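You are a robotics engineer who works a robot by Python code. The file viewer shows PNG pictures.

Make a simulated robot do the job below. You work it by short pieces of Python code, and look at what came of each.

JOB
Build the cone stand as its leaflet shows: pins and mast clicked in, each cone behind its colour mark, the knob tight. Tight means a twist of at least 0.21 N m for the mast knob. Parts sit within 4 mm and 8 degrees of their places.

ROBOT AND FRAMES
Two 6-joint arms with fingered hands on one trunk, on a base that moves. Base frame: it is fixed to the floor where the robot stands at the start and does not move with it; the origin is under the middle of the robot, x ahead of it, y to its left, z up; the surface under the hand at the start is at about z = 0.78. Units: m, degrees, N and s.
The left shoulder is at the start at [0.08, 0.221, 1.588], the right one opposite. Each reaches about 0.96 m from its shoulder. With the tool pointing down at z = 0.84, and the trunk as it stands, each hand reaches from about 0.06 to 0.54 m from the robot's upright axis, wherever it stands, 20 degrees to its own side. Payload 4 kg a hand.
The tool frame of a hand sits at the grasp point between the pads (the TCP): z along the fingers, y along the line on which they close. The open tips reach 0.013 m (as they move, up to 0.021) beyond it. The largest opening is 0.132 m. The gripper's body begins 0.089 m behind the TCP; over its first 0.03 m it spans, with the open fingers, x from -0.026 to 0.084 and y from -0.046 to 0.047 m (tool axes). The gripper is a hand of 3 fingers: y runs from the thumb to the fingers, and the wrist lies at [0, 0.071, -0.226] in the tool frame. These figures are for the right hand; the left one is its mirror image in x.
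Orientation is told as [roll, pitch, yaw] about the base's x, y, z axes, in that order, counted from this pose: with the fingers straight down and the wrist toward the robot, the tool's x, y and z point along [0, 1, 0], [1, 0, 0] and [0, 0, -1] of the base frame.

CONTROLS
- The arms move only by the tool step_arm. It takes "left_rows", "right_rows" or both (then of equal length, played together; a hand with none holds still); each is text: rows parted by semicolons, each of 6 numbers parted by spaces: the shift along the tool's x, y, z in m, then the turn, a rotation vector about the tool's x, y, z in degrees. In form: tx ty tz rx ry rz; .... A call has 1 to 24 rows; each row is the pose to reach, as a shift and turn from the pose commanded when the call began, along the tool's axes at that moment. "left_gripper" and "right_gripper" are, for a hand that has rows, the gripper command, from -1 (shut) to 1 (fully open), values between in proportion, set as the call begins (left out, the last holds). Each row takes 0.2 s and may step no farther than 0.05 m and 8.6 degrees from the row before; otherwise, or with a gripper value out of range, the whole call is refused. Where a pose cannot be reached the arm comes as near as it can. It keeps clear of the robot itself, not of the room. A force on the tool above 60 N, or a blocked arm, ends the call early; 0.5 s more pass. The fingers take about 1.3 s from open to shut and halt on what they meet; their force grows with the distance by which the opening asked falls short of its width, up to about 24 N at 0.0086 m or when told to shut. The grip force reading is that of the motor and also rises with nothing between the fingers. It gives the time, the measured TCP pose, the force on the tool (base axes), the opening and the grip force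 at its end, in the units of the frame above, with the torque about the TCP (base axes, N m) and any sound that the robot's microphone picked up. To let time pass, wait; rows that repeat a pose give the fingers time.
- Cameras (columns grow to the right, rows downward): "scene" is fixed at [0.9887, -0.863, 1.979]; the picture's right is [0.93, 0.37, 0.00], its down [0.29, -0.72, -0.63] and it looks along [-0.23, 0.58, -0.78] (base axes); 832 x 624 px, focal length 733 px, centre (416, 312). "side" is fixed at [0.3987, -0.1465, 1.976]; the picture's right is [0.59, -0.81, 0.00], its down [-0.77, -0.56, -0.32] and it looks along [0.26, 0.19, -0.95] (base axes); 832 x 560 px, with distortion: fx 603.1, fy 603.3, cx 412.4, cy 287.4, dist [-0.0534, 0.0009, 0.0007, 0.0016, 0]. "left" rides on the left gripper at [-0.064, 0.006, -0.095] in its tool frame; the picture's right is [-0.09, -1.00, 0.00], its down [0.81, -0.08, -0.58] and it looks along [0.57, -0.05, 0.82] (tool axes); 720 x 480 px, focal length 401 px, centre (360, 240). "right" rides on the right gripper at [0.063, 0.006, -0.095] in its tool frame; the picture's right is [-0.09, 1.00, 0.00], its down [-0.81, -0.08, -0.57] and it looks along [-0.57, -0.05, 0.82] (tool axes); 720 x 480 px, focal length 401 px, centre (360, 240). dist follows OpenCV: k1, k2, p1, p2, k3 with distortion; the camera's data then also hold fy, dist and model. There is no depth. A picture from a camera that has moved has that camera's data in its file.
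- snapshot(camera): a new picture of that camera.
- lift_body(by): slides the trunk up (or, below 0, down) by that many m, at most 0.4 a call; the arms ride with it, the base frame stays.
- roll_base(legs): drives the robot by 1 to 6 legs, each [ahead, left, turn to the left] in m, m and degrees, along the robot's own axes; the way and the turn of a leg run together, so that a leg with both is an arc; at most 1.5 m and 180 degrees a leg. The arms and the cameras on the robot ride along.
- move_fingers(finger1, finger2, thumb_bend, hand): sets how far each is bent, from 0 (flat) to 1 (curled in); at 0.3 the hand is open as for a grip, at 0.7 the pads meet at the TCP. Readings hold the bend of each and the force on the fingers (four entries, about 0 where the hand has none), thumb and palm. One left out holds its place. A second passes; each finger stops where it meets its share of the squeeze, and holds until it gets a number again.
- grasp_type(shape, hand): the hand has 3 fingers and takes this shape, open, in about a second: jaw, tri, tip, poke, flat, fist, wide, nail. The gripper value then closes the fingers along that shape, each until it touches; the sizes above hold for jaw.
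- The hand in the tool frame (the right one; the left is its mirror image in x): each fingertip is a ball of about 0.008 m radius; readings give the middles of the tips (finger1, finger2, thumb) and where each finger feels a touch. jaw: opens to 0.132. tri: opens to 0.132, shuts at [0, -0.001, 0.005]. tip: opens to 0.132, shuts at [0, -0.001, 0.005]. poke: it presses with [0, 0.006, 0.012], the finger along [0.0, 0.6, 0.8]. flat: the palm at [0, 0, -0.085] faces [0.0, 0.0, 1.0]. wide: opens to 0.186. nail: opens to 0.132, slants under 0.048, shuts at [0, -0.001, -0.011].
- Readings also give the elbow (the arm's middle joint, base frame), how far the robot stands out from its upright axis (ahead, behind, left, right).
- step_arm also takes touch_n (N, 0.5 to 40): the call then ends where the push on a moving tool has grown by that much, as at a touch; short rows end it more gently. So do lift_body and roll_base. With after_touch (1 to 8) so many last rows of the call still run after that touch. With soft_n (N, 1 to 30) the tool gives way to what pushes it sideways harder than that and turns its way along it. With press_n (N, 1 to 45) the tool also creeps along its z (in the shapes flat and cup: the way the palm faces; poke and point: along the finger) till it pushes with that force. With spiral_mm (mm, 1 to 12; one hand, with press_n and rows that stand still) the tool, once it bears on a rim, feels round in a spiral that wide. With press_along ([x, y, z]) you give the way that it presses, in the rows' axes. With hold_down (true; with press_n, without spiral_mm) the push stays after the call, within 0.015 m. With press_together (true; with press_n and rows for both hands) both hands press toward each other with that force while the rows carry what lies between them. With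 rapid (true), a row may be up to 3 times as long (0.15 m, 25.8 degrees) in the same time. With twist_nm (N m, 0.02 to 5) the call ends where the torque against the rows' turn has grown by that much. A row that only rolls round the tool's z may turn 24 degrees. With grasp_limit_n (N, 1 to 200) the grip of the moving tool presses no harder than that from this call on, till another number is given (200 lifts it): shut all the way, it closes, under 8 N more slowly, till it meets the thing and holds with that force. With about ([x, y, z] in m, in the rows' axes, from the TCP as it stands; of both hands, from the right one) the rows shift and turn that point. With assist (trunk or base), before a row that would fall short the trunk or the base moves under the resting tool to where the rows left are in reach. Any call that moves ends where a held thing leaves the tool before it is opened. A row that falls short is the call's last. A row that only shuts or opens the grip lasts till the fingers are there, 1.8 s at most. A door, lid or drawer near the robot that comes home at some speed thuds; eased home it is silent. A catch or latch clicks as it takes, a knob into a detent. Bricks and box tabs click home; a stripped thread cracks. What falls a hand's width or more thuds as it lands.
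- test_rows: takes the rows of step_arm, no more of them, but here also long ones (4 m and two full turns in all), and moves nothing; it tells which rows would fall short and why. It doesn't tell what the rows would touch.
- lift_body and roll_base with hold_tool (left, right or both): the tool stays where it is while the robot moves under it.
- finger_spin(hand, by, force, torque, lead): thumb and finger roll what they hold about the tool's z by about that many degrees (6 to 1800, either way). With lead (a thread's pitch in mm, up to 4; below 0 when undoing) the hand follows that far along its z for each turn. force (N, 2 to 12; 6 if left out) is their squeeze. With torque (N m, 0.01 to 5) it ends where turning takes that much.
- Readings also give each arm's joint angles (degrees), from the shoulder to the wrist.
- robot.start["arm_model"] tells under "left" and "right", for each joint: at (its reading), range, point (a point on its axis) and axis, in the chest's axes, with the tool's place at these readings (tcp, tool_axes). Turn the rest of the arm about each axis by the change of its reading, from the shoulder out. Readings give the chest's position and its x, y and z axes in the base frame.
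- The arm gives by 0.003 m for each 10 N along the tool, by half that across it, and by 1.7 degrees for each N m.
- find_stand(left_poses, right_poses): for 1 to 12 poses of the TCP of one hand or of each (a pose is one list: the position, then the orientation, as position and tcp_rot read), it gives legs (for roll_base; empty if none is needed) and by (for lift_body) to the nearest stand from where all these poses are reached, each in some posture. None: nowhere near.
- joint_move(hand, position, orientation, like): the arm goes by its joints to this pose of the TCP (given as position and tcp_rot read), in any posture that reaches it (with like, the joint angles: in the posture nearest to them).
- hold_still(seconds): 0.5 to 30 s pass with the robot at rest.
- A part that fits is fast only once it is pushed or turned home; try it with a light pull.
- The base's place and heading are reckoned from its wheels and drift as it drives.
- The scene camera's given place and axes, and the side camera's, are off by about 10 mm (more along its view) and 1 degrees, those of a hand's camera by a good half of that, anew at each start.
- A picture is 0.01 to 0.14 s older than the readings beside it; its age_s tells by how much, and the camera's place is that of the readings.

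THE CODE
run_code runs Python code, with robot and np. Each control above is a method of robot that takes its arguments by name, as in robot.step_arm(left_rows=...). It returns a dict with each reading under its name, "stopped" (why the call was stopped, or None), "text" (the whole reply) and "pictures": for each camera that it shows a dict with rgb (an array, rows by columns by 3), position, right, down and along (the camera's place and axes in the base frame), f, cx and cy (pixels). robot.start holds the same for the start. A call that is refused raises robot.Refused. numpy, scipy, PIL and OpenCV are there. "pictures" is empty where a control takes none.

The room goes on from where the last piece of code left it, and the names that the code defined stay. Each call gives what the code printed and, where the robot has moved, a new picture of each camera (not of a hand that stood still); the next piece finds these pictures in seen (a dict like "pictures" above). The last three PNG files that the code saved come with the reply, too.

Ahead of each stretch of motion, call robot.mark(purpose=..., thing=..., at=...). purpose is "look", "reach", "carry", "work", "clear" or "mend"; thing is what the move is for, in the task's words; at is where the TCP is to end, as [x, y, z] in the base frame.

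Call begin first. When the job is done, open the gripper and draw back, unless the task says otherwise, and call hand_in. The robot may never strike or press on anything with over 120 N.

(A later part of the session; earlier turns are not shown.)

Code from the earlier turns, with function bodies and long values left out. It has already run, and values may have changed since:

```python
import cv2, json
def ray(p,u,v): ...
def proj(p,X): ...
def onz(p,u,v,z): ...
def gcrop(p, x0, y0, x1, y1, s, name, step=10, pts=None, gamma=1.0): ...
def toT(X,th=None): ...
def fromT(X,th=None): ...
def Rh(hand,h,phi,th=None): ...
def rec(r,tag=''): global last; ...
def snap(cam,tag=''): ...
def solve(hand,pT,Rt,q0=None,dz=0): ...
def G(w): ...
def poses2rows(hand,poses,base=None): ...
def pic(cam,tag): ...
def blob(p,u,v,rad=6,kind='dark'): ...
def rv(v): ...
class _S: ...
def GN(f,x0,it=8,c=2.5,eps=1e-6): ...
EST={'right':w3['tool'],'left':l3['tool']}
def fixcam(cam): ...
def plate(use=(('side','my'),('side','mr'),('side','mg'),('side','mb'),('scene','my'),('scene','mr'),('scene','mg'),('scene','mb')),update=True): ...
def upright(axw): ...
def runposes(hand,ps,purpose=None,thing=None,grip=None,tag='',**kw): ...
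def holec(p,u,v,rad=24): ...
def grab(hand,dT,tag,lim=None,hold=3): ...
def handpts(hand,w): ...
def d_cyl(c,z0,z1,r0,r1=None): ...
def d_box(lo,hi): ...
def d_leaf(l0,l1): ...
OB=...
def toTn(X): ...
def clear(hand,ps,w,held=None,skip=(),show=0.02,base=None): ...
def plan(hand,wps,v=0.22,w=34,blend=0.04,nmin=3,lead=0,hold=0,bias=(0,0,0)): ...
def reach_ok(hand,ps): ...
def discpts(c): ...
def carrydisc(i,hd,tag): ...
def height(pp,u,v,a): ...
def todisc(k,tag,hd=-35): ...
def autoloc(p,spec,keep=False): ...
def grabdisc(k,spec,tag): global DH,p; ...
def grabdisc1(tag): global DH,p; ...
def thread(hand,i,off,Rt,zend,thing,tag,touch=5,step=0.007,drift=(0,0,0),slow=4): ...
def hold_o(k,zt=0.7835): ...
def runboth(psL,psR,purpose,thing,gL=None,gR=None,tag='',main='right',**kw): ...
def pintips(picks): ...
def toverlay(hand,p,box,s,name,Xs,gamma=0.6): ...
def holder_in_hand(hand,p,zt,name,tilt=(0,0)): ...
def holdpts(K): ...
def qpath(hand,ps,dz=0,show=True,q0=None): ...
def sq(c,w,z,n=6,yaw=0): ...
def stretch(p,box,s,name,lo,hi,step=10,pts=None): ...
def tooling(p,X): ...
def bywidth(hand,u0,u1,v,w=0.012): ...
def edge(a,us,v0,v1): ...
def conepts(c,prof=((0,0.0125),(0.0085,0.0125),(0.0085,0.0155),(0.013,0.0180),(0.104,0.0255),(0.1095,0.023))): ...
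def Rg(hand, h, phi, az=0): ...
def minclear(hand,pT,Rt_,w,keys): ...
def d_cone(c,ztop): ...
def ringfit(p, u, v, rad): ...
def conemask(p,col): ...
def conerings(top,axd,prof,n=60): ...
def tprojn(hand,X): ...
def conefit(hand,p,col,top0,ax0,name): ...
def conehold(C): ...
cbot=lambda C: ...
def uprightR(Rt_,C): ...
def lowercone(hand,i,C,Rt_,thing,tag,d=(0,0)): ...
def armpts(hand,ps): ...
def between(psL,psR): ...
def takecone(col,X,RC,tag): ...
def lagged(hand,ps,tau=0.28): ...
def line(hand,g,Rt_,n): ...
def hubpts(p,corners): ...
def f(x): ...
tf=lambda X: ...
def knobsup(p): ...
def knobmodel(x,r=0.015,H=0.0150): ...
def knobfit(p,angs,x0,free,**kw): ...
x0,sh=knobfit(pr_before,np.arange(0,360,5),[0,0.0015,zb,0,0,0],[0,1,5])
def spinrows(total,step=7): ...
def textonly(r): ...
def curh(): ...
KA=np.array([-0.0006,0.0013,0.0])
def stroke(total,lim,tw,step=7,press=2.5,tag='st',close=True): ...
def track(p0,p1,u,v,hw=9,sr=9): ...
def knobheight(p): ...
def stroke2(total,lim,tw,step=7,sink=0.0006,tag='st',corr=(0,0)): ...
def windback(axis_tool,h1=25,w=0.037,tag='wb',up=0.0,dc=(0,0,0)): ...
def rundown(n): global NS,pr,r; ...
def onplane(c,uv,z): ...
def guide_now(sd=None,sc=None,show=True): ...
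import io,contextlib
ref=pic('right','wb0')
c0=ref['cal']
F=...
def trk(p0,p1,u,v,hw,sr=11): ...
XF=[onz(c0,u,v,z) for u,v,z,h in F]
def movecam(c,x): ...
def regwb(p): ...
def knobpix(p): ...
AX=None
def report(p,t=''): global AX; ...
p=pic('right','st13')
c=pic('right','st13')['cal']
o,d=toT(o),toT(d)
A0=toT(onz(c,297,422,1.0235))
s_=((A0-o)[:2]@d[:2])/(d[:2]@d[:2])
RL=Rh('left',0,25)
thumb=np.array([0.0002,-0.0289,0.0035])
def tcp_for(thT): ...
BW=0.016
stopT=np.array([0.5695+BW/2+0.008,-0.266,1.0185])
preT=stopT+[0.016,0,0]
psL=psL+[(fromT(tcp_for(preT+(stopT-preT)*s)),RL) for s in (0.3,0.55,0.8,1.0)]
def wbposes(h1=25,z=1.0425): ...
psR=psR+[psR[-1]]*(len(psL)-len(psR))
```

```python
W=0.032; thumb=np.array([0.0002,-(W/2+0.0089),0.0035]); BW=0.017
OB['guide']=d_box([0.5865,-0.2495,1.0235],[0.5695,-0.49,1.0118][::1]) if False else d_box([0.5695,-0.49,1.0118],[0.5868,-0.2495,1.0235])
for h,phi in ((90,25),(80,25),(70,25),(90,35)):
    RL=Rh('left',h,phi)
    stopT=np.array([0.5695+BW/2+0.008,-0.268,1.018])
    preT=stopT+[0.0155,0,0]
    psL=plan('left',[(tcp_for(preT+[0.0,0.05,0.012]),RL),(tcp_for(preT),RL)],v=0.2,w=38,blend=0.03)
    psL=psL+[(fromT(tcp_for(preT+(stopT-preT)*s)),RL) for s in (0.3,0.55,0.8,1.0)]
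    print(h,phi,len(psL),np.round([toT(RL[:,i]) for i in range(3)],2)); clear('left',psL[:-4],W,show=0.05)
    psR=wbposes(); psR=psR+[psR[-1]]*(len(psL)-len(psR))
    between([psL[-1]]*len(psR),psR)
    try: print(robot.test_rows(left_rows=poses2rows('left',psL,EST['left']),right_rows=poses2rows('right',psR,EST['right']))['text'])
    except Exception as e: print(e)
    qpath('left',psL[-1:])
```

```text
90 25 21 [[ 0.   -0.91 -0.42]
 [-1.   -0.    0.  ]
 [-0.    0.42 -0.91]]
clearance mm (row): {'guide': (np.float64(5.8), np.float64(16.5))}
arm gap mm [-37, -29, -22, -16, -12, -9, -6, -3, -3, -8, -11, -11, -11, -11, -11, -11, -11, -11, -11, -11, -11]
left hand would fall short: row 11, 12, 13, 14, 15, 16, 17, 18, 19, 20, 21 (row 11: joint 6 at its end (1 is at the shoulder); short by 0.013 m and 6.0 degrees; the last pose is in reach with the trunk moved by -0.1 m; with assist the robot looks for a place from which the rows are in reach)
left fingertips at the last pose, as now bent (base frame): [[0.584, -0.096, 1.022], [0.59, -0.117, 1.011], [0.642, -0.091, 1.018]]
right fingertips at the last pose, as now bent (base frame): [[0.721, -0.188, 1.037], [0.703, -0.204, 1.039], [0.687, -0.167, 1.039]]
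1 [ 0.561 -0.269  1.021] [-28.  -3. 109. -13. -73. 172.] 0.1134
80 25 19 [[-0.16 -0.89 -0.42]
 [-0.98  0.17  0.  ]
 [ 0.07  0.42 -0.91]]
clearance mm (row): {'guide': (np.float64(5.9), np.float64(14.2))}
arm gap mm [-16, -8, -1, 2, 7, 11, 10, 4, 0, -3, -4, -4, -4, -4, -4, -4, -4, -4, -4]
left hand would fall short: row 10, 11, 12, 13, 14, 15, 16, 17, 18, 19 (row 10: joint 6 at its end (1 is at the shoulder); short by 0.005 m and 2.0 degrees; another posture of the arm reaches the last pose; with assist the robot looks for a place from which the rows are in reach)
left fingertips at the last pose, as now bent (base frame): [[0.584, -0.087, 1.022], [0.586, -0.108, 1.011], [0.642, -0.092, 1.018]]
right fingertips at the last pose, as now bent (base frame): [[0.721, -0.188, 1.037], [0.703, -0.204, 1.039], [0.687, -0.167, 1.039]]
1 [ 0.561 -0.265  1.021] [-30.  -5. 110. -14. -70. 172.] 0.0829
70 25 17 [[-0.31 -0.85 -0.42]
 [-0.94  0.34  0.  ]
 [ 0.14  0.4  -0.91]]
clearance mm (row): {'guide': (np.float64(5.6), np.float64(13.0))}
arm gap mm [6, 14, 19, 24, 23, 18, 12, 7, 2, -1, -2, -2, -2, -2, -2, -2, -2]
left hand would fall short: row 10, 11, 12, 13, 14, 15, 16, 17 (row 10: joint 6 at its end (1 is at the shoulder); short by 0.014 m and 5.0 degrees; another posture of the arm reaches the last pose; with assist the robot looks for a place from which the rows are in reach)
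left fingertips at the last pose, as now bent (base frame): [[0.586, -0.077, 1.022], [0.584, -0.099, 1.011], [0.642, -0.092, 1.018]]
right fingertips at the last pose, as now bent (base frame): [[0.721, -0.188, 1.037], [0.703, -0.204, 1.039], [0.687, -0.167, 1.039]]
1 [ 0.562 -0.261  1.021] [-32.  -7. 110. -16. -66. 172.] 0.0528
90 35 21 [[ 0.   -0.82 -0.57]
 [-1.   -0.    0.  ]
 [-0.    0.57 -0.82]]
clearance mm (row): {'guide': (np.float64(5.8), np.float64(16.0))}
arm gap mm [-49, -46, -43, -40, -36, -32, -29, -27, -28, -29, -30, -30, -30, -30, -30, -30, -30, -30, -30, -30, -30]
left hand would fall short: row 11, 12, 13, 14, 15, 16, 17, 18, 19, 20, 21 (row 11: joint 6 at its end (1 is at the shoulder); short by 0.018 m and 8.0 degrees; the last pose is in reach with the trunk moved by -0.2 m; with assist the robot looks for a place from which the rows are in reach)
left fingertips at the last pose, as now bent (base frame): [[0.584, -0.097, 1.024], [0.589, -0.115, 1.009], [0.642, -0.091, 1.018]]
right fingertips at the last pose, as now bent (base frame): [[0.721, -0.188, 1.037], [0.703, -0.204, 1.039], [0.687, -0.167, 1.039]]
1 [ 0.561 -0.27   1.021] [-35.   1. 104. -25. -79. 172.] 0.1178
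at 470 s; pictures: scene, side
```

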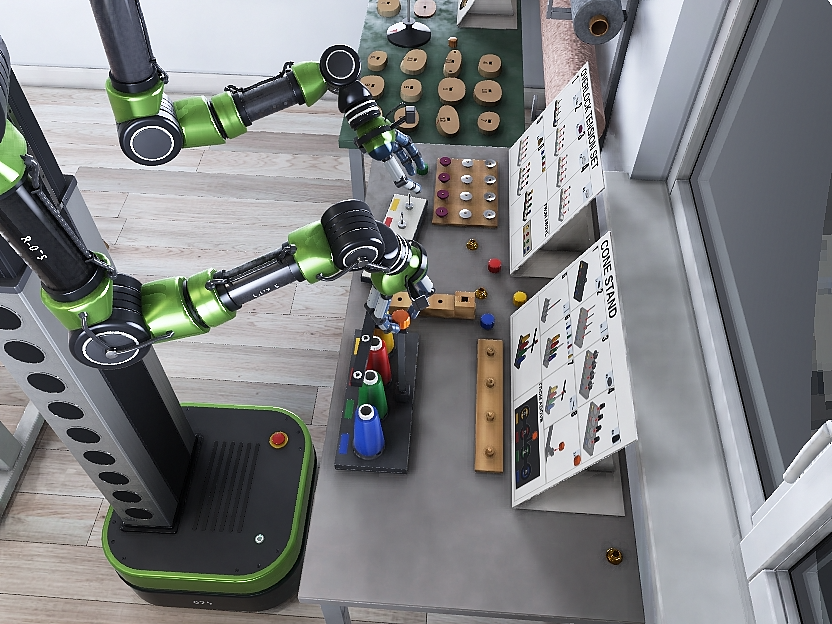

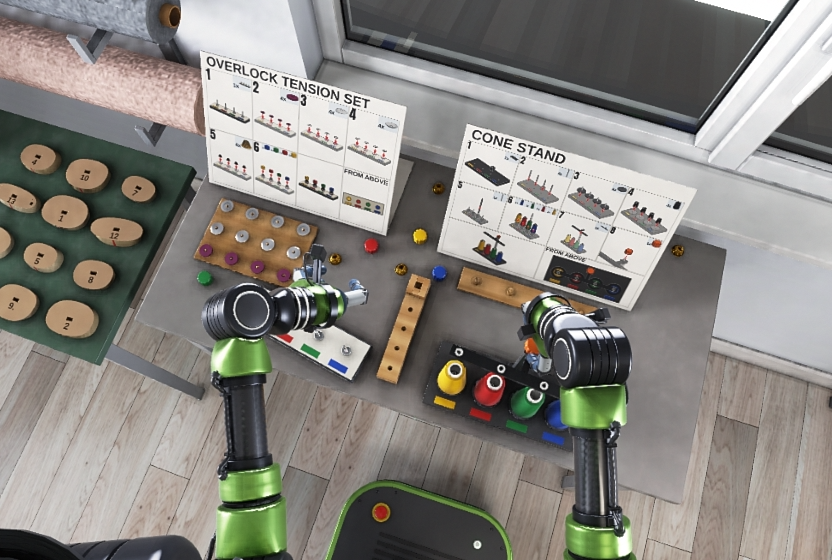

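```python
W=0.04; thumb=np.array([0.0002,-(W/2+0.0089),0.0035])
stopT=np.array([0.5695+BW/2+0.008,-0.266,1.018])
B=armpts('right',wbposes()); Bc=np.concatenate(B)
barS=d_box([0.561,-0.492,1.0118],[0.578,-0.252,1.0235])
res=[]
for h in (0,15,30,45,60):
  for phi,az in ((0,0),(15,-90),(25,-90),(35,-90),(25,-60),(35,-60),(25,-120)):
    RL=Rg('left',h,phi,az); pT=tcp_for(stopT)
    q,e=solve('left',pT,RL,np.array(last['left_joint angles']),0)
    A=armpts('left',[(fromT(pT),RL)])[0]
    gap=(np.linalg.norm(A[:,None,:3]-Bc[None,:,:3],axis=2)-A[:,None,3]-Bc[None,:,3]).min()
    H=handpts('left',W); X=toTn(fromT(pT)+H[:,:3]@RL.T); d=barS(X)-H[:,3]
    print(h,phi,az,'z',np.round(toT(RL[:,2]),2),'q',np.round(q[[0,1,3,4,5,6]]),'e %.3f gap %.0f fingers %.1f thumb'%(e,gap*1000,d[:42].min()*1000),np.round(d[42:50:2]*1000,1))
```

```text
0 0 0 z [ 0.  0. -1.] q [-10.   2. 101.  40. -95. 105.] e 0.000 gap 16 fingers 34.9 thumb [ 0.2 -0.5  1.2  5.4]
0 15 -90 z [ 0.   -0.26 -0.97] q [ -2.   1.  97.  55. -94.  97.] e 0.000 gap 26 fingers 33.8 thumb [ 0.2 -0.4  2.   7. ]
0 25 -90 z [ 0.   -0.42 -0.91] q [  3.   1.  92.  65. -95.  91.] e 0.000 gap 34 fingers 33.6 thumb [ 0.2 -0.4  2.2  7.4]
0 35 -90 z [ 0.   -0.57 -0.82] q [  7.   2.  85.  75. -97.  85.] e 0.000 gap 43 fingers 34.1 thumb [ 0.2 -0.4  2.1  7.2]
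0 25 -60 z [ 0.21 -0.37 -0.91] q [  2.  -6. 100.  62. -87.  83.] e 0.000 gap 35 fingers 34.1 thumb [ 0.3 -1.8  0.1  5.3]
0 35 -60 z [ 0.29 -0.5  -0.82] q [  6.  -7.  96.  72. -87.  73.] e 0.000 gap 45 fingers 34.9 thumb [ 0.4 -2.3 -0.7  4.6]
0 25 -120 z [-0.21 -0.37 -0.91] q [   1.    8.   85.   63. -101.  101.] e 0.000 gap 28 fingers 33.1 thumb [0.1 0.9 4.1 9.3]
15 0 0 z [ 0.  0. -1.] q [-11.  -2. 106.  36. -86. 118.] e 0.000 gap 15 fingers 29.9 thumb [-0.   0.2  2.5  6.8]
15 15 -90 z [ 0.   -0.26 -0.97] q [ -2.  -3. 101.  53. -85. 109.] e 0.000 gap 25 fingers 28.8 thumb [-0.   0.2  3.1  8.2]
15 25 -90 z [ 0.   -0.42 -0.91] q [  3.  -3.  96.  64. -86. 103.] e 0.000 gap 33 fingers 28.7 thumb [-0.   0.2  3.3  8.5]
15 35 -90 z [ 0.   -0.57 -0.82] q [  7.  -2.  90.  74. -87.  97.] e 0.000 gap 42 fingers 29.2 thumb [-0.   0.2  3.2  8.4]
15 25 -60 z [ 0.21 -0.37 -0.91] q [  1.  -9. 103.  63. -76.  94.] e 0.000 gap 34 fingers 30.1 thumb [ 0.1 -1.1  1.3  6.5]
15 35 -60 z [ 0.29 -0.5  -0.82] q [  6. -11.  98.  74. -76.  83.] e 0.000 gap 43 fingers 31.9 thumb [ 0.2 -1.7  0.4  5.7]
15 25 -120 z [-0.21 -0.37 -0.91] q [  1.   4.  91.  60. -93. 114.] e 0.000 gap 28 fingers 27.9 thumb [-0.2  1.5  5.2 10.5]
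30 0 0 z [ 0.  0. -1.] q [-13.  -5. 109.  29. -77. 132.] e 0.000 gap 15 fingers 24.4 thumb [-0.3  0.8  3.7  8.4]
30 15 -90 z [ 0.   -0.26 -0.97] q [ -4.  -6. 106.  48. -75. 123.] e 0.000 gap 26 fingers 23.4 thumb [-0.3  0.8  4.2  9.5]
30 25 -90 z [ 0.   -0.42 -0.91] q [  2.  -6. 101.  60. -76. 117.] e 0.000 gap 34 fingers 23.3 thumb [-0.3  0.8  4.3  9.6]
30 35 -90 z [ 0.   -0.57 -0.82] q [  6.  -6.  95.  72. -78. 111.] e 0.000 gap 43 fingers 23.8 thumb [-0.3  0.8  4.1  9.4]
30 25 -60 z [ 0.21 -0.37 -0.91] q [ -1. -13. 106.  61. -65. 106.] e 0.000 gap 34 fingers 24.7 thumb [-0.1 -0.5  2.3  7.6]
30 35 -60 z [ 0.29 -0.5  -0.82] q [  4. -14. 101.  75. -65.  94.] e 0.000 gap 43 fingers 26.9 thumb [-0.1 -1.1  1.4  6.6]
30 25 -120 z [-0.21 -0.37 -0.91] q [ -0.   0.  96.  55. -85. 128.] e 0.000 gap 30 fingers 23.2 thumb [-0.4  2.1  6.1 11.6]
45 0 0 z [ 0.  0. -1.] q [-17.  -7. 111.  20. -69. 149.] e 0.000 gap 17 fingers 21.6 thumb [-0.5  1.3  4.8  9.8]
45 15 -90 z [ 0.   -0.26 -0.97] q [ -7.  -9. 109.  40. -66. 139.] e 0.000 gap 28 fingers 20.9 thumb [-0.5  1.3  5.1 10.5]
45 25 -90 z [ 0.   -0.42 -0.91] q [ -1. -10. 105.  54. -66. 132.] e 0.000 gap 37 fingers 20.9 thumb [-0.5  1.3  5.1 10.5]
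45 35 -90 z [ 0.   -0.57 -0.82] q [  4.  -9. 100.  66. -68. 126.] e 0.000 gap 46 fingers 21.3 thumb [-0.5  1.3  4.9 10.1]
45 25 -60 z [ 0.21 -0.37 -0.91] q [ -4. -16. 109.  55. -53. 122.] e 0.000 gap 36 fingers 22.0 thumb [-0.3  0.   3.2  8.5]
45 35 -60 z [ 0.29 -0.5  -0.82] q [  1. -18. 104.  73. -53. 107.] e 0.000 gap 45 fingers 24.2 thumb [-0.3 -0.6  2.2  7.3]
45 25 -120 z [-0.21 -0.37 -0.91] q [ -2.  -2. 101.  47. -77. 144.] e 0.000 gap 34 fingers 21.5 thumb [-0.6  2.6  6.9 12.6]
60 0 0 z [ 0.  0. -1.] q [-21.  -9. 113.   7. -65. 169.] e 0.000 gap 21 fingers 22.5 thumb [-0.7  1.7  5.6 10.9]
60 15 -90 z [ 0.   -0.26 -0.97] q [-11. -11. 112.  28. -60. 159.] e 0.000 gap 33 fingers 22.0 thumb [-0.7  1.7  5.8 11.3]
60 25 -90 z [ 0.   -0.42 -0.91] q [ -4. -12. 109.  43. -59. 151.] e 0.000 gap 41 fingers 21.9 thumb [-0.7  1.7  5.7 11.1]
60 35 -90 z [ 0.   -0.57 -0.82] q [  1. -12. 104.  57. -59. 144.] e 0.000 gap 50 fingers 22.4 thumb [-0.7  1.7  5.4 10.5]
60 25 -60 z [ 0.21 -0.37 -0.91] q [ -8. -19. 111.  43. -43. 144.] e 0.000 gap 40 fingers 22.9 thumb [-0.5  0.4  3.8  9.1]
60 35 -60 z [ 0.29 -0.5  -0.82] q [ -3. -20. 107.  65. -40. 125.] e 0.000 gap 49 fingers 24.6 thumb [-0.5 -0.2  2.7  7.7]
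60 25 -120 z [-0.21 -0.37 -0.91] q [ -5.  -4. 105.  37. -72. 161.] e 0.000 gap 39 fingers 22.2 thumb [-0.8  2.9  7.5 13.2]
at 470 s; pictures: none, as the robot has not moved
```

```python
RL=Rg('left',30,35,-90)
preT=stopT+[0.016,0,0]
psL=plan('left',[(tcp_for(preT+[0.004,0.045,0.006]),RL),(tcp_for(preT),RL)],v=0.18,w=36,blend=0.03)
psL=psL+[(fromT(tcp_for(preT+(stopT-preT)*s)),RL) for s in (0.3,0.55,0.8,1.0)]
print(len(psL)); m=clear('left',psL[:-4],W,show=0.06)
psR=wbposes(); psR=psR+[psR[-1]]*(len(psL)-len(psR))
between(psL,psR)
assert m>4
pl,pr=runboth(psL,psR,'reach','guide arm (steady it)',gR=G(0.037),tag='wb14',main='left')
report(pr,'wb14')
sd=fixcam('side'); sc=fixcam('scene')
gcrop(sc,320,250,440,420,6,'sc_crop.png',gamma=0.7)
gcrop(sd,400,300,600,440,6,'sd_crop.png',gamma=0.7)
print(last.get('left_touch'))
```

```text
17
clearance mm (row): {'guide': (np.float64(6.9), np.float64(13.0))}
arm gap mm [226, 211, 194, 176, 158, 140, 124, 111, 99, 90, 79, 60, 46, 46, 45, 45, 45]
   reading-target mm [ 1.1 -0.4 -0.8] deg [ 0.17  0.19 -0.04]
left t 474.4 stopped None T [ 0.5737 -0.2435  1.005 ] rot [19.3, 29.6, 141.5] F [0.1, 0.3, -0.1] M [0.0, 0.01, -0.01] open 0.0394 gf 0.0 ff [0.0, 0.0, 0.1, 0.0, 0.2, 0.0] q [6.2, -6.2, 0.0, 95.5, 71.5, -78.0, 110.8]
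   reading-target mm [-0.5 -0.3  0.6] deg [0.1  0.2  0.08]
right t 474.4 stopped None T [ 0.6213 -0.3714  1.0435] rot [0.0, 0.4, -48.5] F [-0.1, -0.2, -0.4] M [-0.01, 0.0, 0.01] open 0.0365 gf 0.1 ff [0.0, 0.0, 0.1, 0.0, 0.1, 0.0] q [-13.1, 12.1, 0.0, 92.8, 42.0, -108.4, 91.6]
wb14 n 18 rms 0.26 cam dz -1.50 knob z 1.0274 side -0.1 ztool 13.8 -> 1.0295 hub z 1.0149 side 0.6 g3 [ 0.5669 -0.4088]
None
at 474 s; pictures: scene, right, left, side, sc_crop.png, sd_crop.png
```

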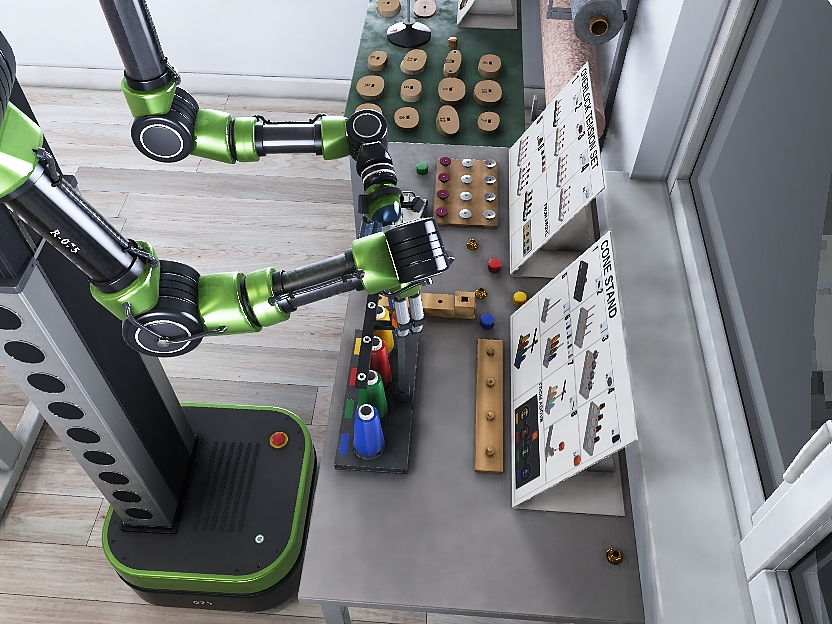

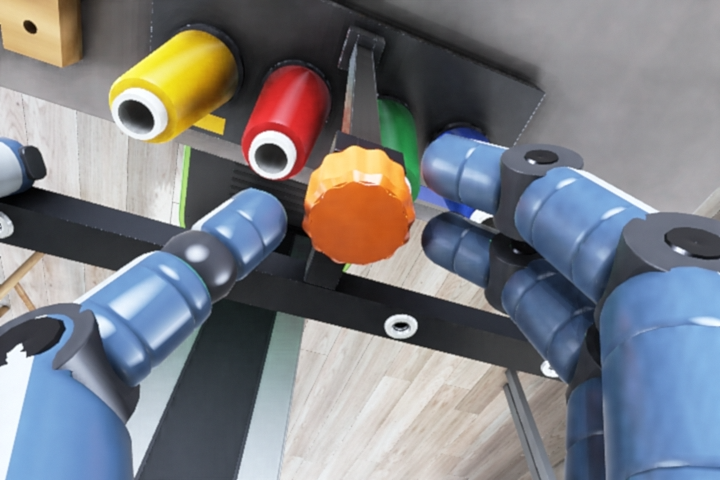

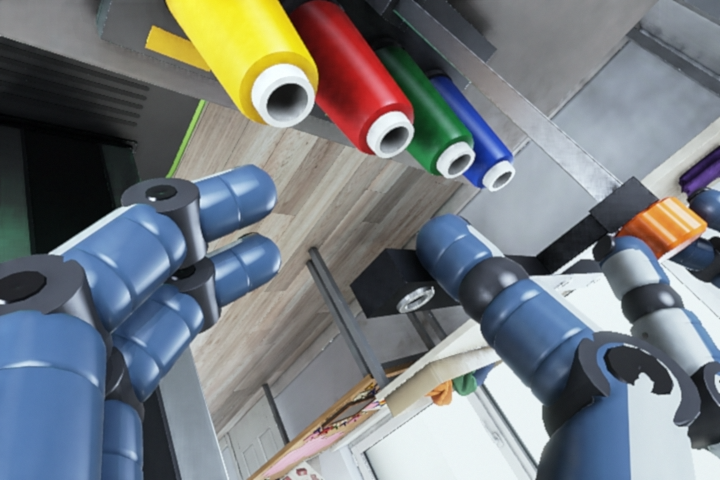

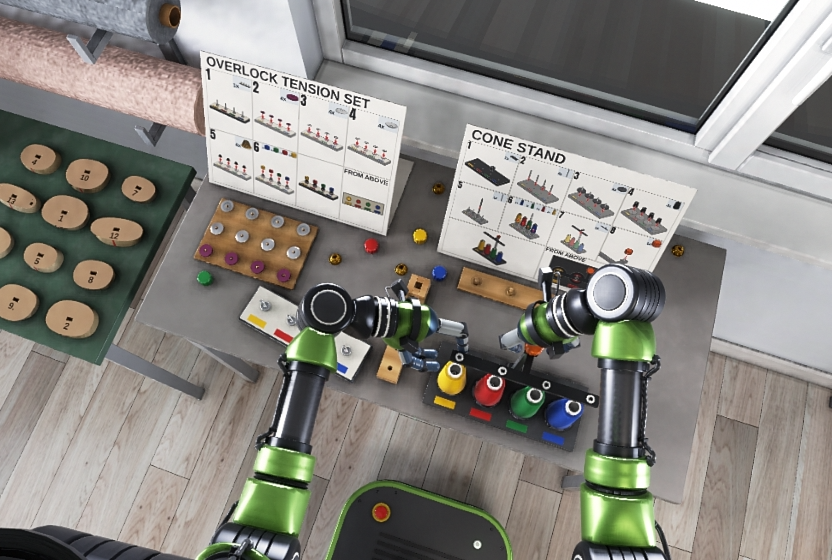

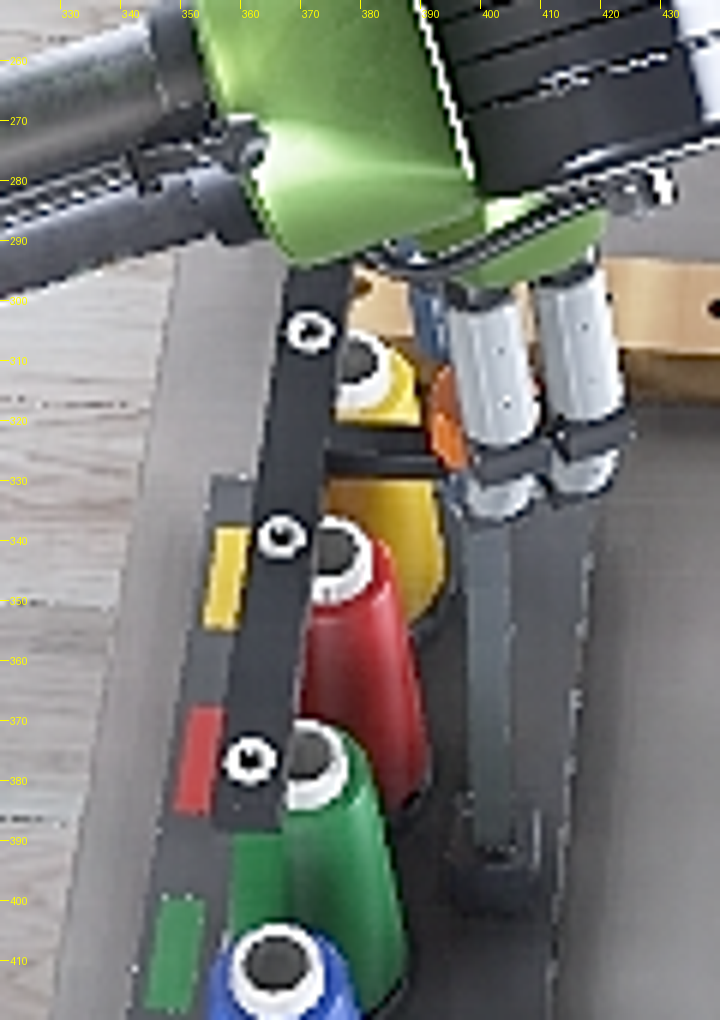

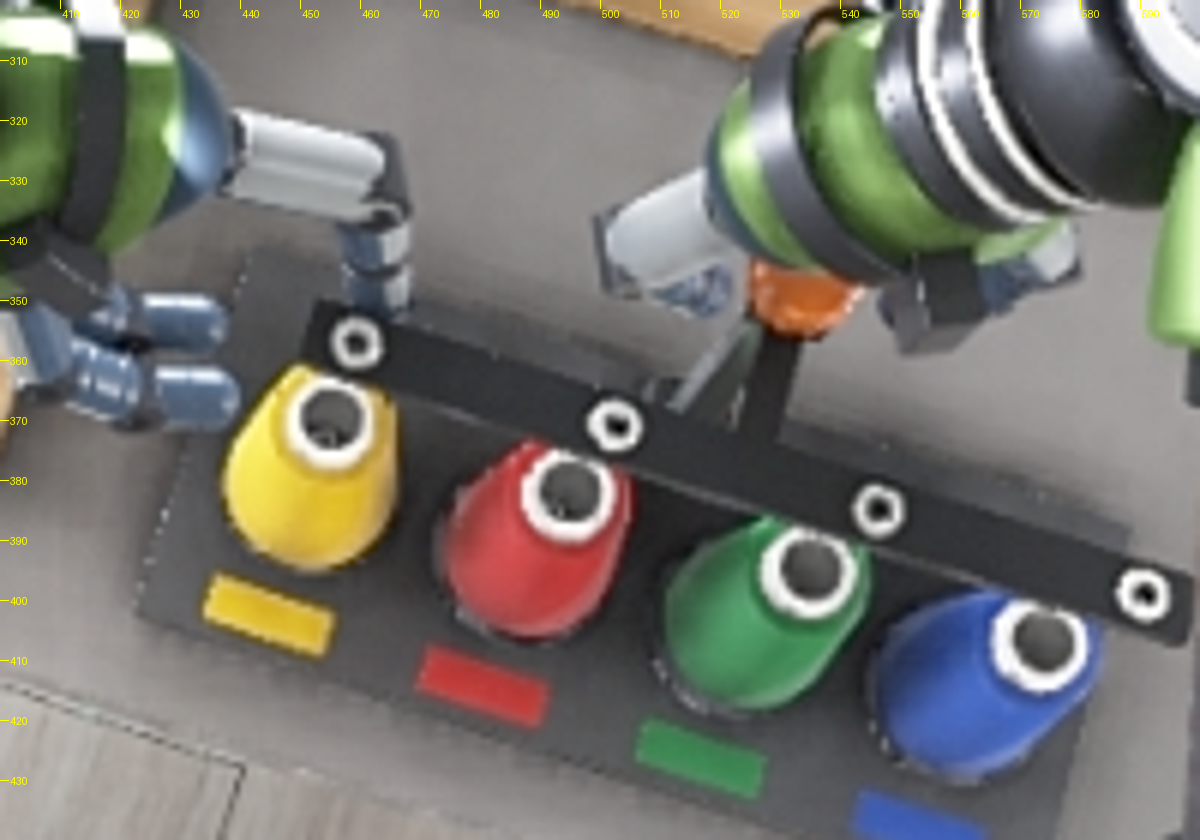

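```python
def guide_now():
    sd=fixcam('side'); E=[]
    for uv in ((459.3,357),(502.3,370.8),(546.3,384.8),(590.5,399)):
        try:
            u=blob(sd,*blob(sd,*uv,6,'ring'),6,'ring'); E.append(onplane(sd,u,1.0245))
        except Exception as e: pass
    E=np.array(E); print(np.round(E[:,:2],4)); d=E[0]-E[-1]; print('bar angle',np.degrees(np.arctan2(-d[0],d[1])).round(2),'middle',E.mean(0).round(4)); return E
guide_now()
gcrop(pl,560,150,720,290,7,'gapL.png',gamma=0.7)
```

```text
[[ 0.569  -0.2638]
 [ 0.5694 -0.3354]
 [ 0.5694 -0.4077]
 [ 0.5698 -0.4797]]
bar angle 0.22 middle [ 0.5694 -0.3716  1.0245]
at 474 s; pictures: gapL.png
```

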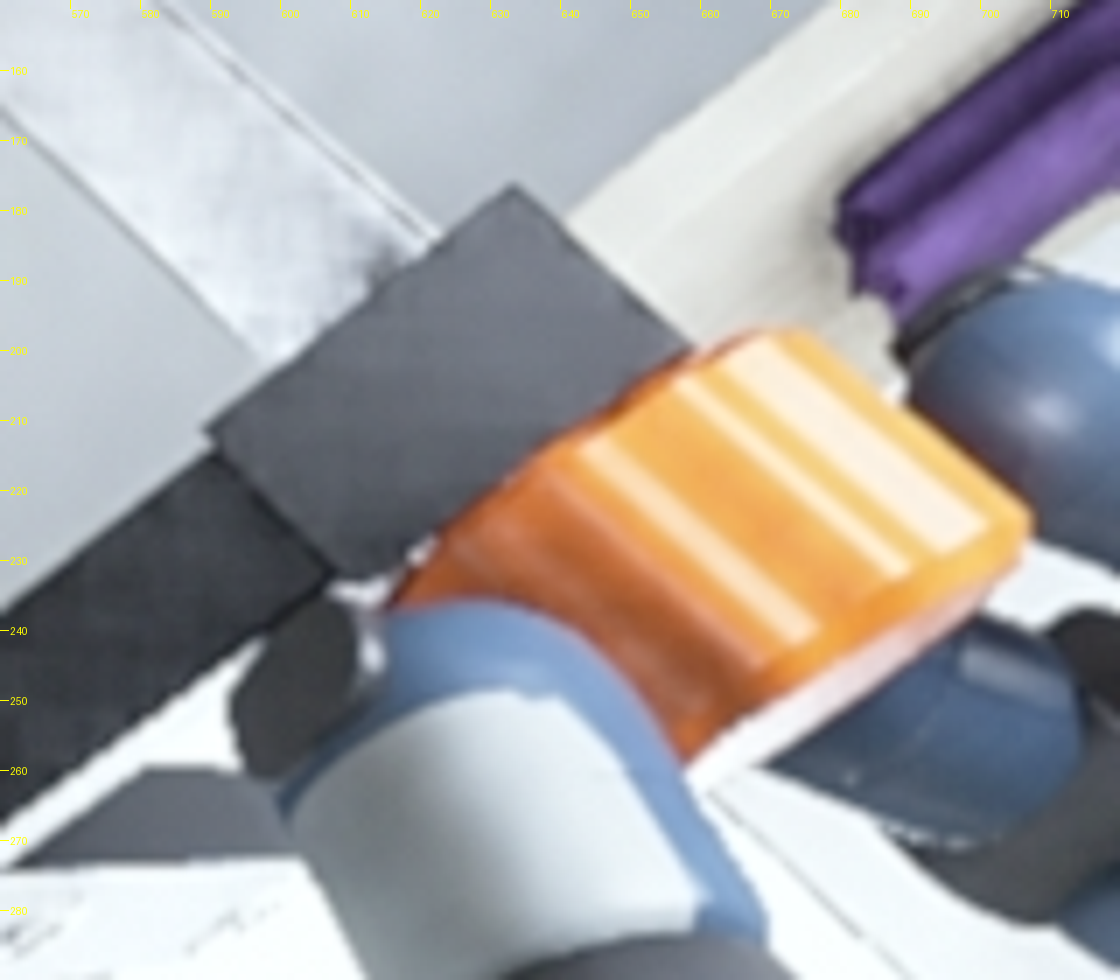

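```python
x_,d,uv,e=knobheight(pr); print('knob in tool',np.round(x_[:2]*1000,1))
uvk,xk=knobpix(pr); print(np.round(xk[:3]*1000,1))
corr=tuple(np.clip((xk[:2]-KA[:2])*0.6,-0.0015,0.0015)); print(corr)
robot.mark(purpose='work',thing='mast knob',at=[float(x) for x in EST['right'][0]])
pr,r=stroke2(80,10,0.14,sink=0.0003,tag='st14',corr=corr); NS=15
print(last['left_force'],last['left_finger forces'])
guide_now()
pl=snap('left','g14'); gcrop(pl,560,150,720,290,7,'gapL.png',gamma=0.7)
```

```text
knob in tool [0.3 1.2]
[ 1.   1.2 13.8]
(np.float64(0.000985331510351783), np.float64(-5.442293881628992e-05))
right t 478.0 stopped None T [ 0.6237 -0.3714  1.0433] rot [-0.3, 0.0, -128.3] F [0.9, 0.0, 0.5] M [-0.01, -0.03, 0.03] open 0.0223 gf 9.9 ff [4.5, 4.9, 0.0, 0.0, 9.0, 0.0] q [-19.6, 0.8, 0.0, 106.7, 10.3, -68.7, 165.0]
   h -54.7
[0.1, 0.6, 0.8] [0.0, 0.0, 0.0, 0.0, 0.1, 0.0]
[[ 0.5688 -0.2641]
 [ 0.5694 -0.3359]
 [ 0.5699 -0.4081]
 [ 0.5627 -0.4746]]
bar angle -1.64 middle [ 0.5677 -0.3707  1.0245]
at 478 s; pictures: scene, right, side, gapL.png
```

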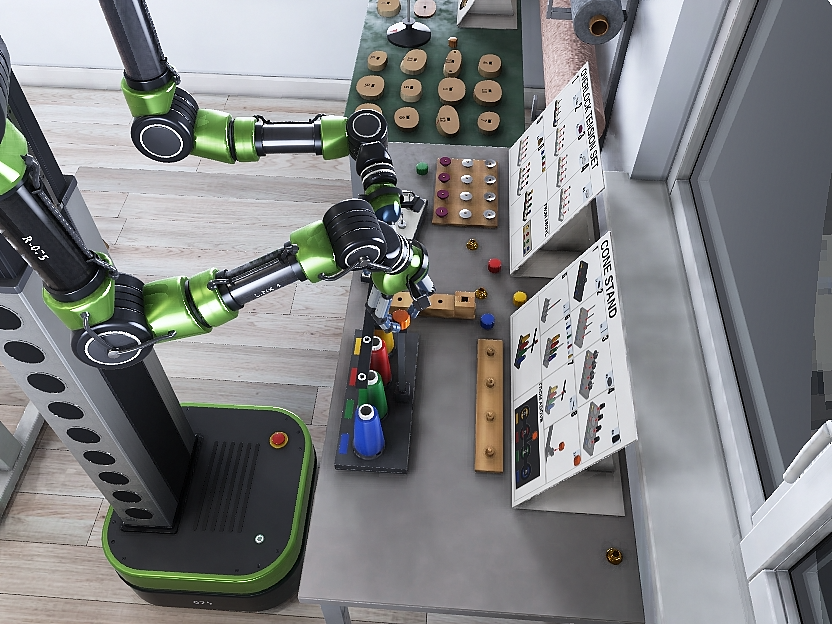

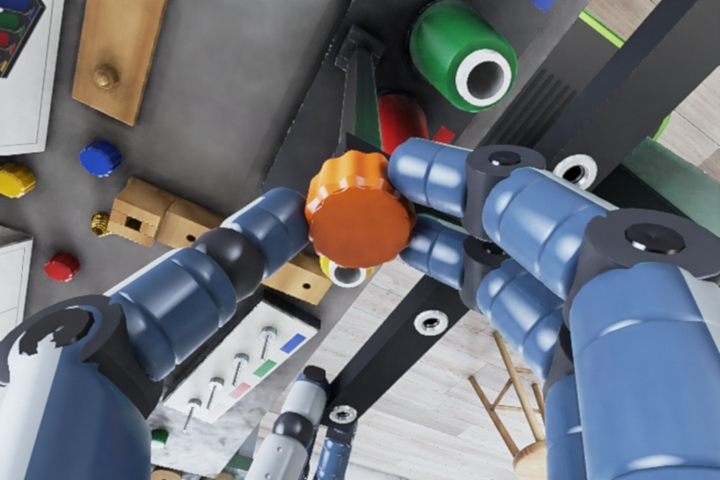

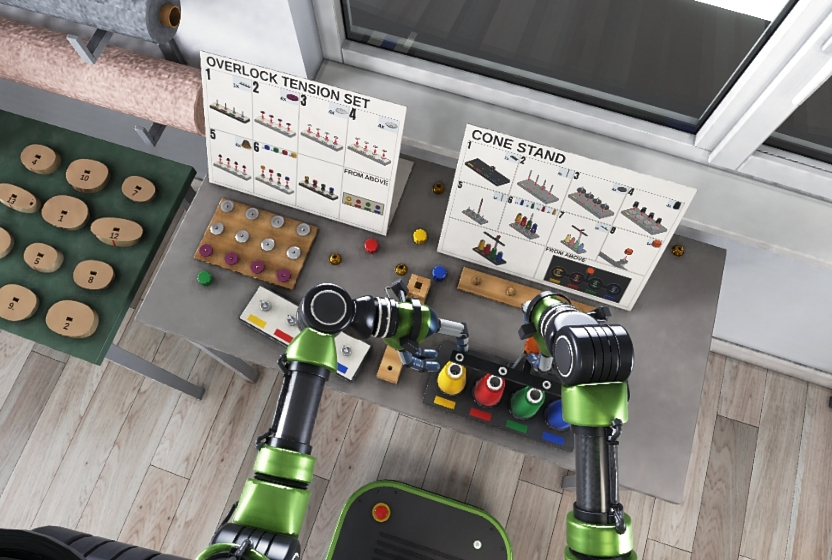

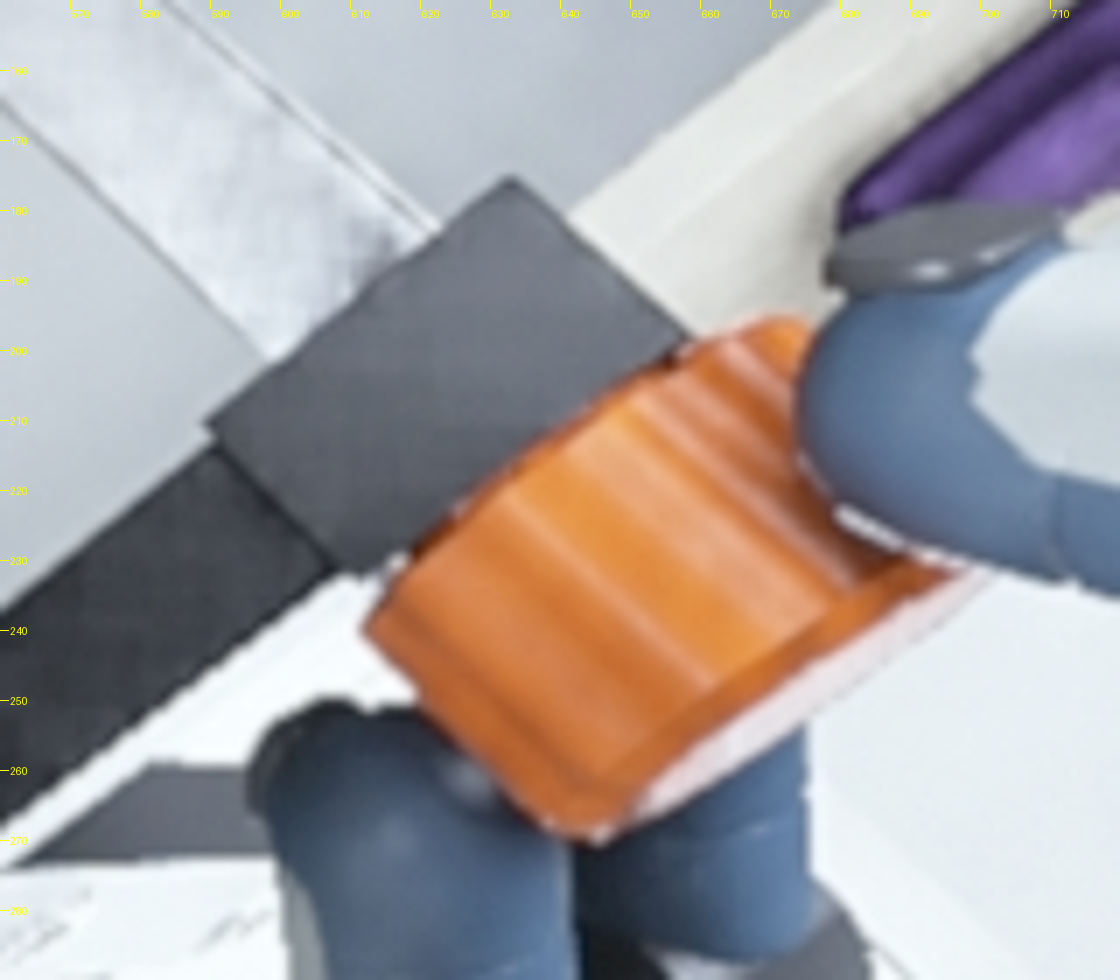

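```python
def rundown2(n,z=1.0428):
    global pr,r,NS
    for k in range(n):
        pr=runposes('right',wbposes(z=z),'work','mast knob',grip=G(0.037),tag='wb%d'%NS)
        report(pr,'wb%d'%NS); uvk,xk=knobpix(pr)
        x_,d,uv,e=knobheight(pr); corr=tuple(np.clip((0.5*(x_[:2]+xk[:2])-KA[:2])*0.6,-0.0015,0.0015))
        pr,r=stroke2(80,10,0.14,sink=0.0002,tag='st%d'%NS,corr=corr); NS+=1
        print('   left',last['left_force'],last['left_finger forces'])
        if r['stopped'] or abs(r['right_wrist_torque'][2])>0.10 or np.hypot(*r['right_force'][:2])>5: break
rundown2(3)
pl=snap('left','g%d'%NS); gcrop(pl,560,150,720,290,7,'gapL.png',gamma=0.7)
```

```text
reading-target mm [-1.2 -0.9 -0.7] deg [-0.36  0.23 -0.4 ]
right t 481.6 stopped None T [ 0.6219 -0.3716  1.0419] rot [-0.4, -0.3, -49.1] F [-0.2, 0.0, -1.0] M [0.01, 0.01, -0.01] open 0.0363 gf 0.2 ff [0.0, 0.0, 0.0, 0.0, 0.0, 0.0] q [-13.4, 12.3, 0.0, 92.6, 41.4, -108.1, 92.2]
wb15 n 18 rms 0.42 cam dz -2.61 knob z 1.0273 side -0.0 ztool 13.2 -> 1.0290 hub z 1.0149 side 0.2 g3 [ 0.5671 -0.4091]
right t 485.6 stopped None T [ 0.6234 -0.3713  1.0411] rot [0.0, -0.4, -128.6] F [0.4, 0.6, 0.8] M [0.03, 0.02, 0.02] open 0.0222 gf 6.7 ff [3.9, 4.1, 0.0, 0.0, 6.4, 0.0] q [-19.8, 1.0, 0.0, 106.5, 9.7, -68.9, 165.4]
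   h -55.0
   left [0.3, 0.5, -0.6] [0.0, 0.1, 0.0, 0.1, 0.0, 0.0]
   reading-target mm [-1.1  0.1  0.7] deg [-0.06 -0.26 -0.26]
right t 489.3 stopped None T [ 0.6208 -0.3703  1.0435] rot [0.2, -0.3, -48.9] F [-0.3, 0.2, 0.1] M [0.0, 0.0, -0.01] open 0.0364 gf 0.0 ff [0.0, 0.1, 0.0, 0.1, 0.1, 0.0] q [-13.5, 11.9, 0.0, 93.3, 41.3, -108.0, 91.9]
wb16 n 18 rms 0.17 cam dz -0.60 knob z 1.0269 side -0.0 ztool 14.9 -> 1.0293 hub z 1.0151 side 0.1 g3 [ 0.5667 -0.4095]
right t 493.5 stopped stopped in row 15 (right hand): the torque grew by the amount asked; the commanded pose is now the measured one T [ 0.6229 -0.3711  1.0426] rot [0.4, -0.4, -119.3] F [-0.4, -0.8, -0.1] M [-0.03, 0.03, 0.09] open 0.0215 gf 9.8 ff [5.4, 5.6, 0.0, 0.1, 9.3, 0.1] q [-18.5, 1.4, 0.0, 106.1, 16.2, -71.1, 154.8]
  >> stopped in row 15 (right hand): the torque grew by the amount asked; the commanded pose is now the measured one
   h -45.6
   left [-0.5, 0.2, 0.1] [0.0, 0.1, 0.0, 0.0, 0.6, 0.0]
at 493 s; pictures: scene, right, side, gapL.png
```

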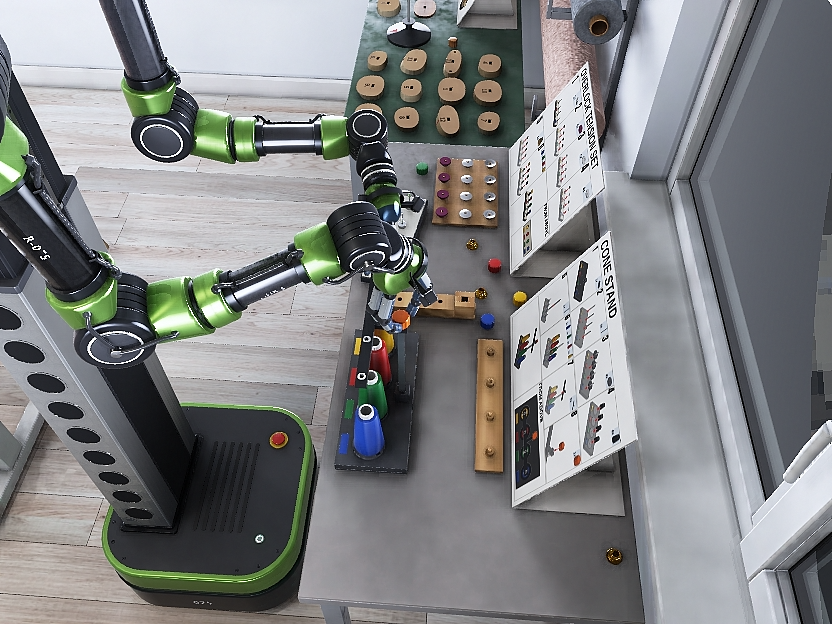

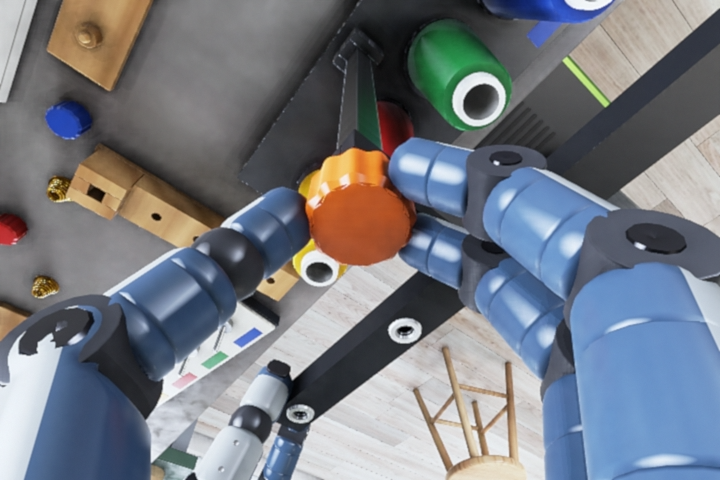

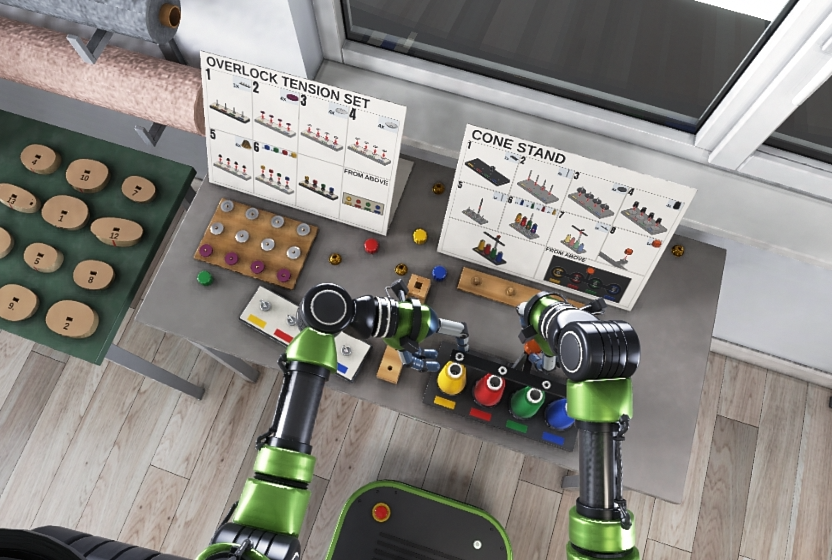

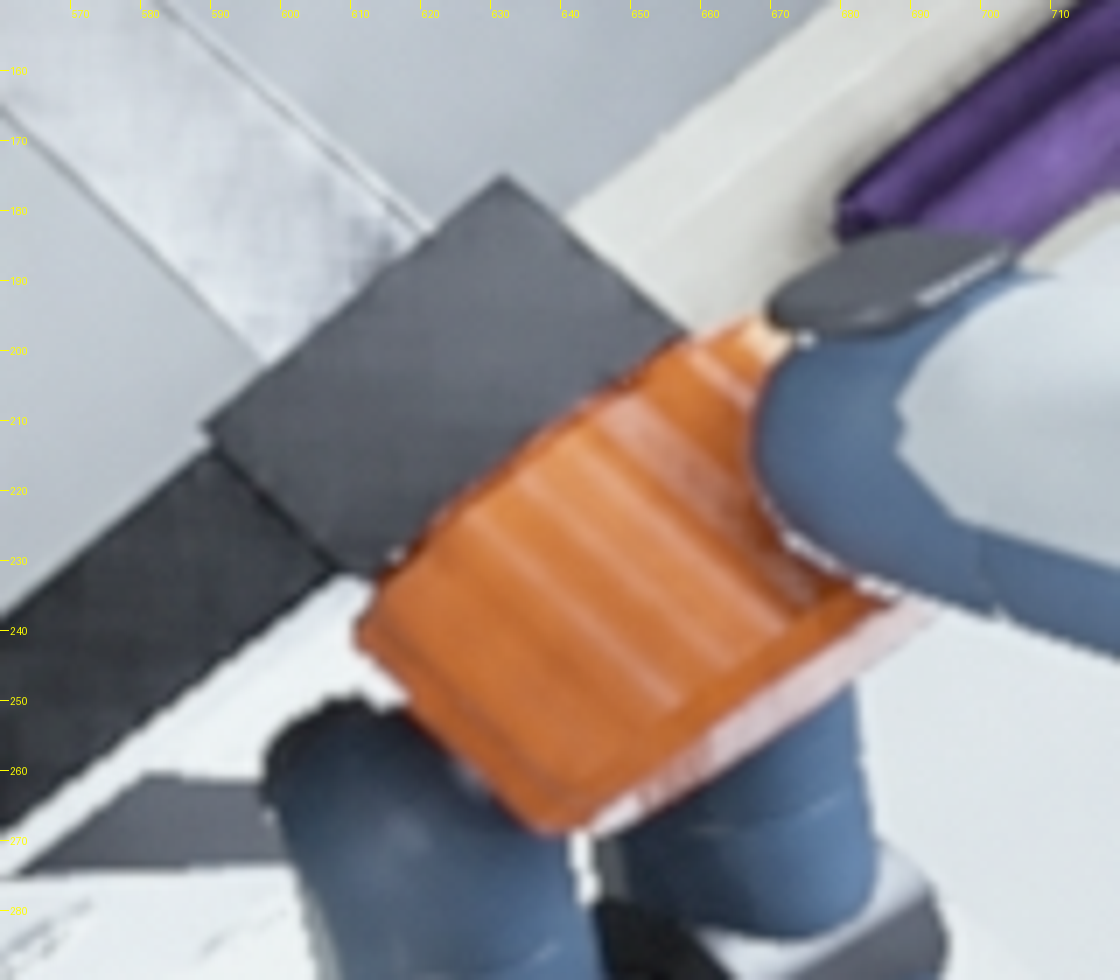

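```python
pr=runposes('right',wbposes(h1=curh()+60,z=1.0424),'work','mast knob',grip=G(0.037),tag='wb17')
uvk,xk=knobpix(pr); x_,d,uv,e=knobheight(pr); print(np.round(xk[:3]*1000,1),np.round(x_[:2]*1000,1))
ax=tooling(pr,fromT([0.6215,-0.3723,1.04])); print('axis in tool by readings',np.round(ax*1000,1))
corr=tuple(np.clip((0.5*(x_[:2]+xk[:2])-KA[:2])*0.6,-0.001,0.001)); print(corr)
pr,r=stroke2(52,20,0.30,step=2.5,sink=0.0,tag='st17',corr=corr); NS=18
print('   left',last['left_force'],last['left_finger forces'])
print(r['text'][:400])
plate(update=False); guide_now()
pl=snap('left','g18'); gcrop(pl,560,150,720,290,7,'gapL.png',gamma=0.7)
```

```text
reading-target mm [ 0.8  1.1 -1.2] deg [ 0.18 -0.23  0.03]
right t 496.7 stopped None T [ 0.6227 -0.3699  1.0418] rot [0.4, 0.0, -59.2] F [-0.8, 0.9, -0.1] M [0.01, 0.0, 0.02] open 0.0368 gf 0.1 ff [0.1, 0.0, 0.0, 0.0, 0.0, 0.1] q [-13.1, 10.0, 0.0, 95.4, 41.0, -101.5, 99.5]
[ 1.5  1.  10.4] [-1.7  1.2]
axis in tool by readings [-1.4  1.6  1.7]
(np.float64(0.00031959036610540025), np.float64(-0.00011587880707612097))
right t 503.6 stopped stopped in row 22 (right hand): the torque grew by the amount asked; the commanded pose is now the measured one T [ 0.6262 -0.3721  1.0411] rot [0.5, 0.0, -100.7] F [3.1, -1.0, -0.3] M [-0.04, -0.01, 0.17] open 0.0226 gf 19.7 ff [10.5, 12.3, 0.1, 0.0, 16.7, 0.1] q [-15.5, 3.2, 0.0, 103.8, 28.1, -78.0, 134.6]
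  >> stopped in row 22 (right hand): the torque grew by the amount asked; the commanded pose is now the measured one
   h -27.0
   left [0.1, 0.7, -0.1] [0.0, 0.1, 0.0, 0.1, 0.8, 0.1]
clock: 503.6
left_position: [0.6192, -0.0729, 1.005]
left_tcp_rot: [19.4, 29.4, 141.4]
left_force: [0.1, 0.7, -0.1]
left_wrist_torque: [-0.04, 0.0, -0.02]
left_opening: 0.0398
left_grasp_force: 0.1
left_shape: jaw
left_bend: [0.58, 0.58, 0.58]
left_finger forces: [0.0, 0.1, 0.0, 0.1, 0.8, 0.1]
left_fingertips: [[-0.0126, 0.0284, 0.0051], [0.012, 0.0278, 0.0058], [0.0002, -0.0289, 0.0035]]
left_tou
plate shift mm [-0.2219  0.1379] deg 0.03828838976560989 res [ 0.1  0.1  0.1  0.1 -0.2 -0.1 -0.1  0.   1.   0.2  1.2  0.1  0.  -0.1  0.  -0.2]
[[ 0.57   -0.2631]
 [ 0.5702 -0.335 ]
 [ 0.5694 -0.4074]
 [ 0.573  -0.4833]]
bar angle 0.77 middle [ 0.5707 -0.3722  1.0245]
at 504 s; pictures: scene, right, side, gapL.png
```

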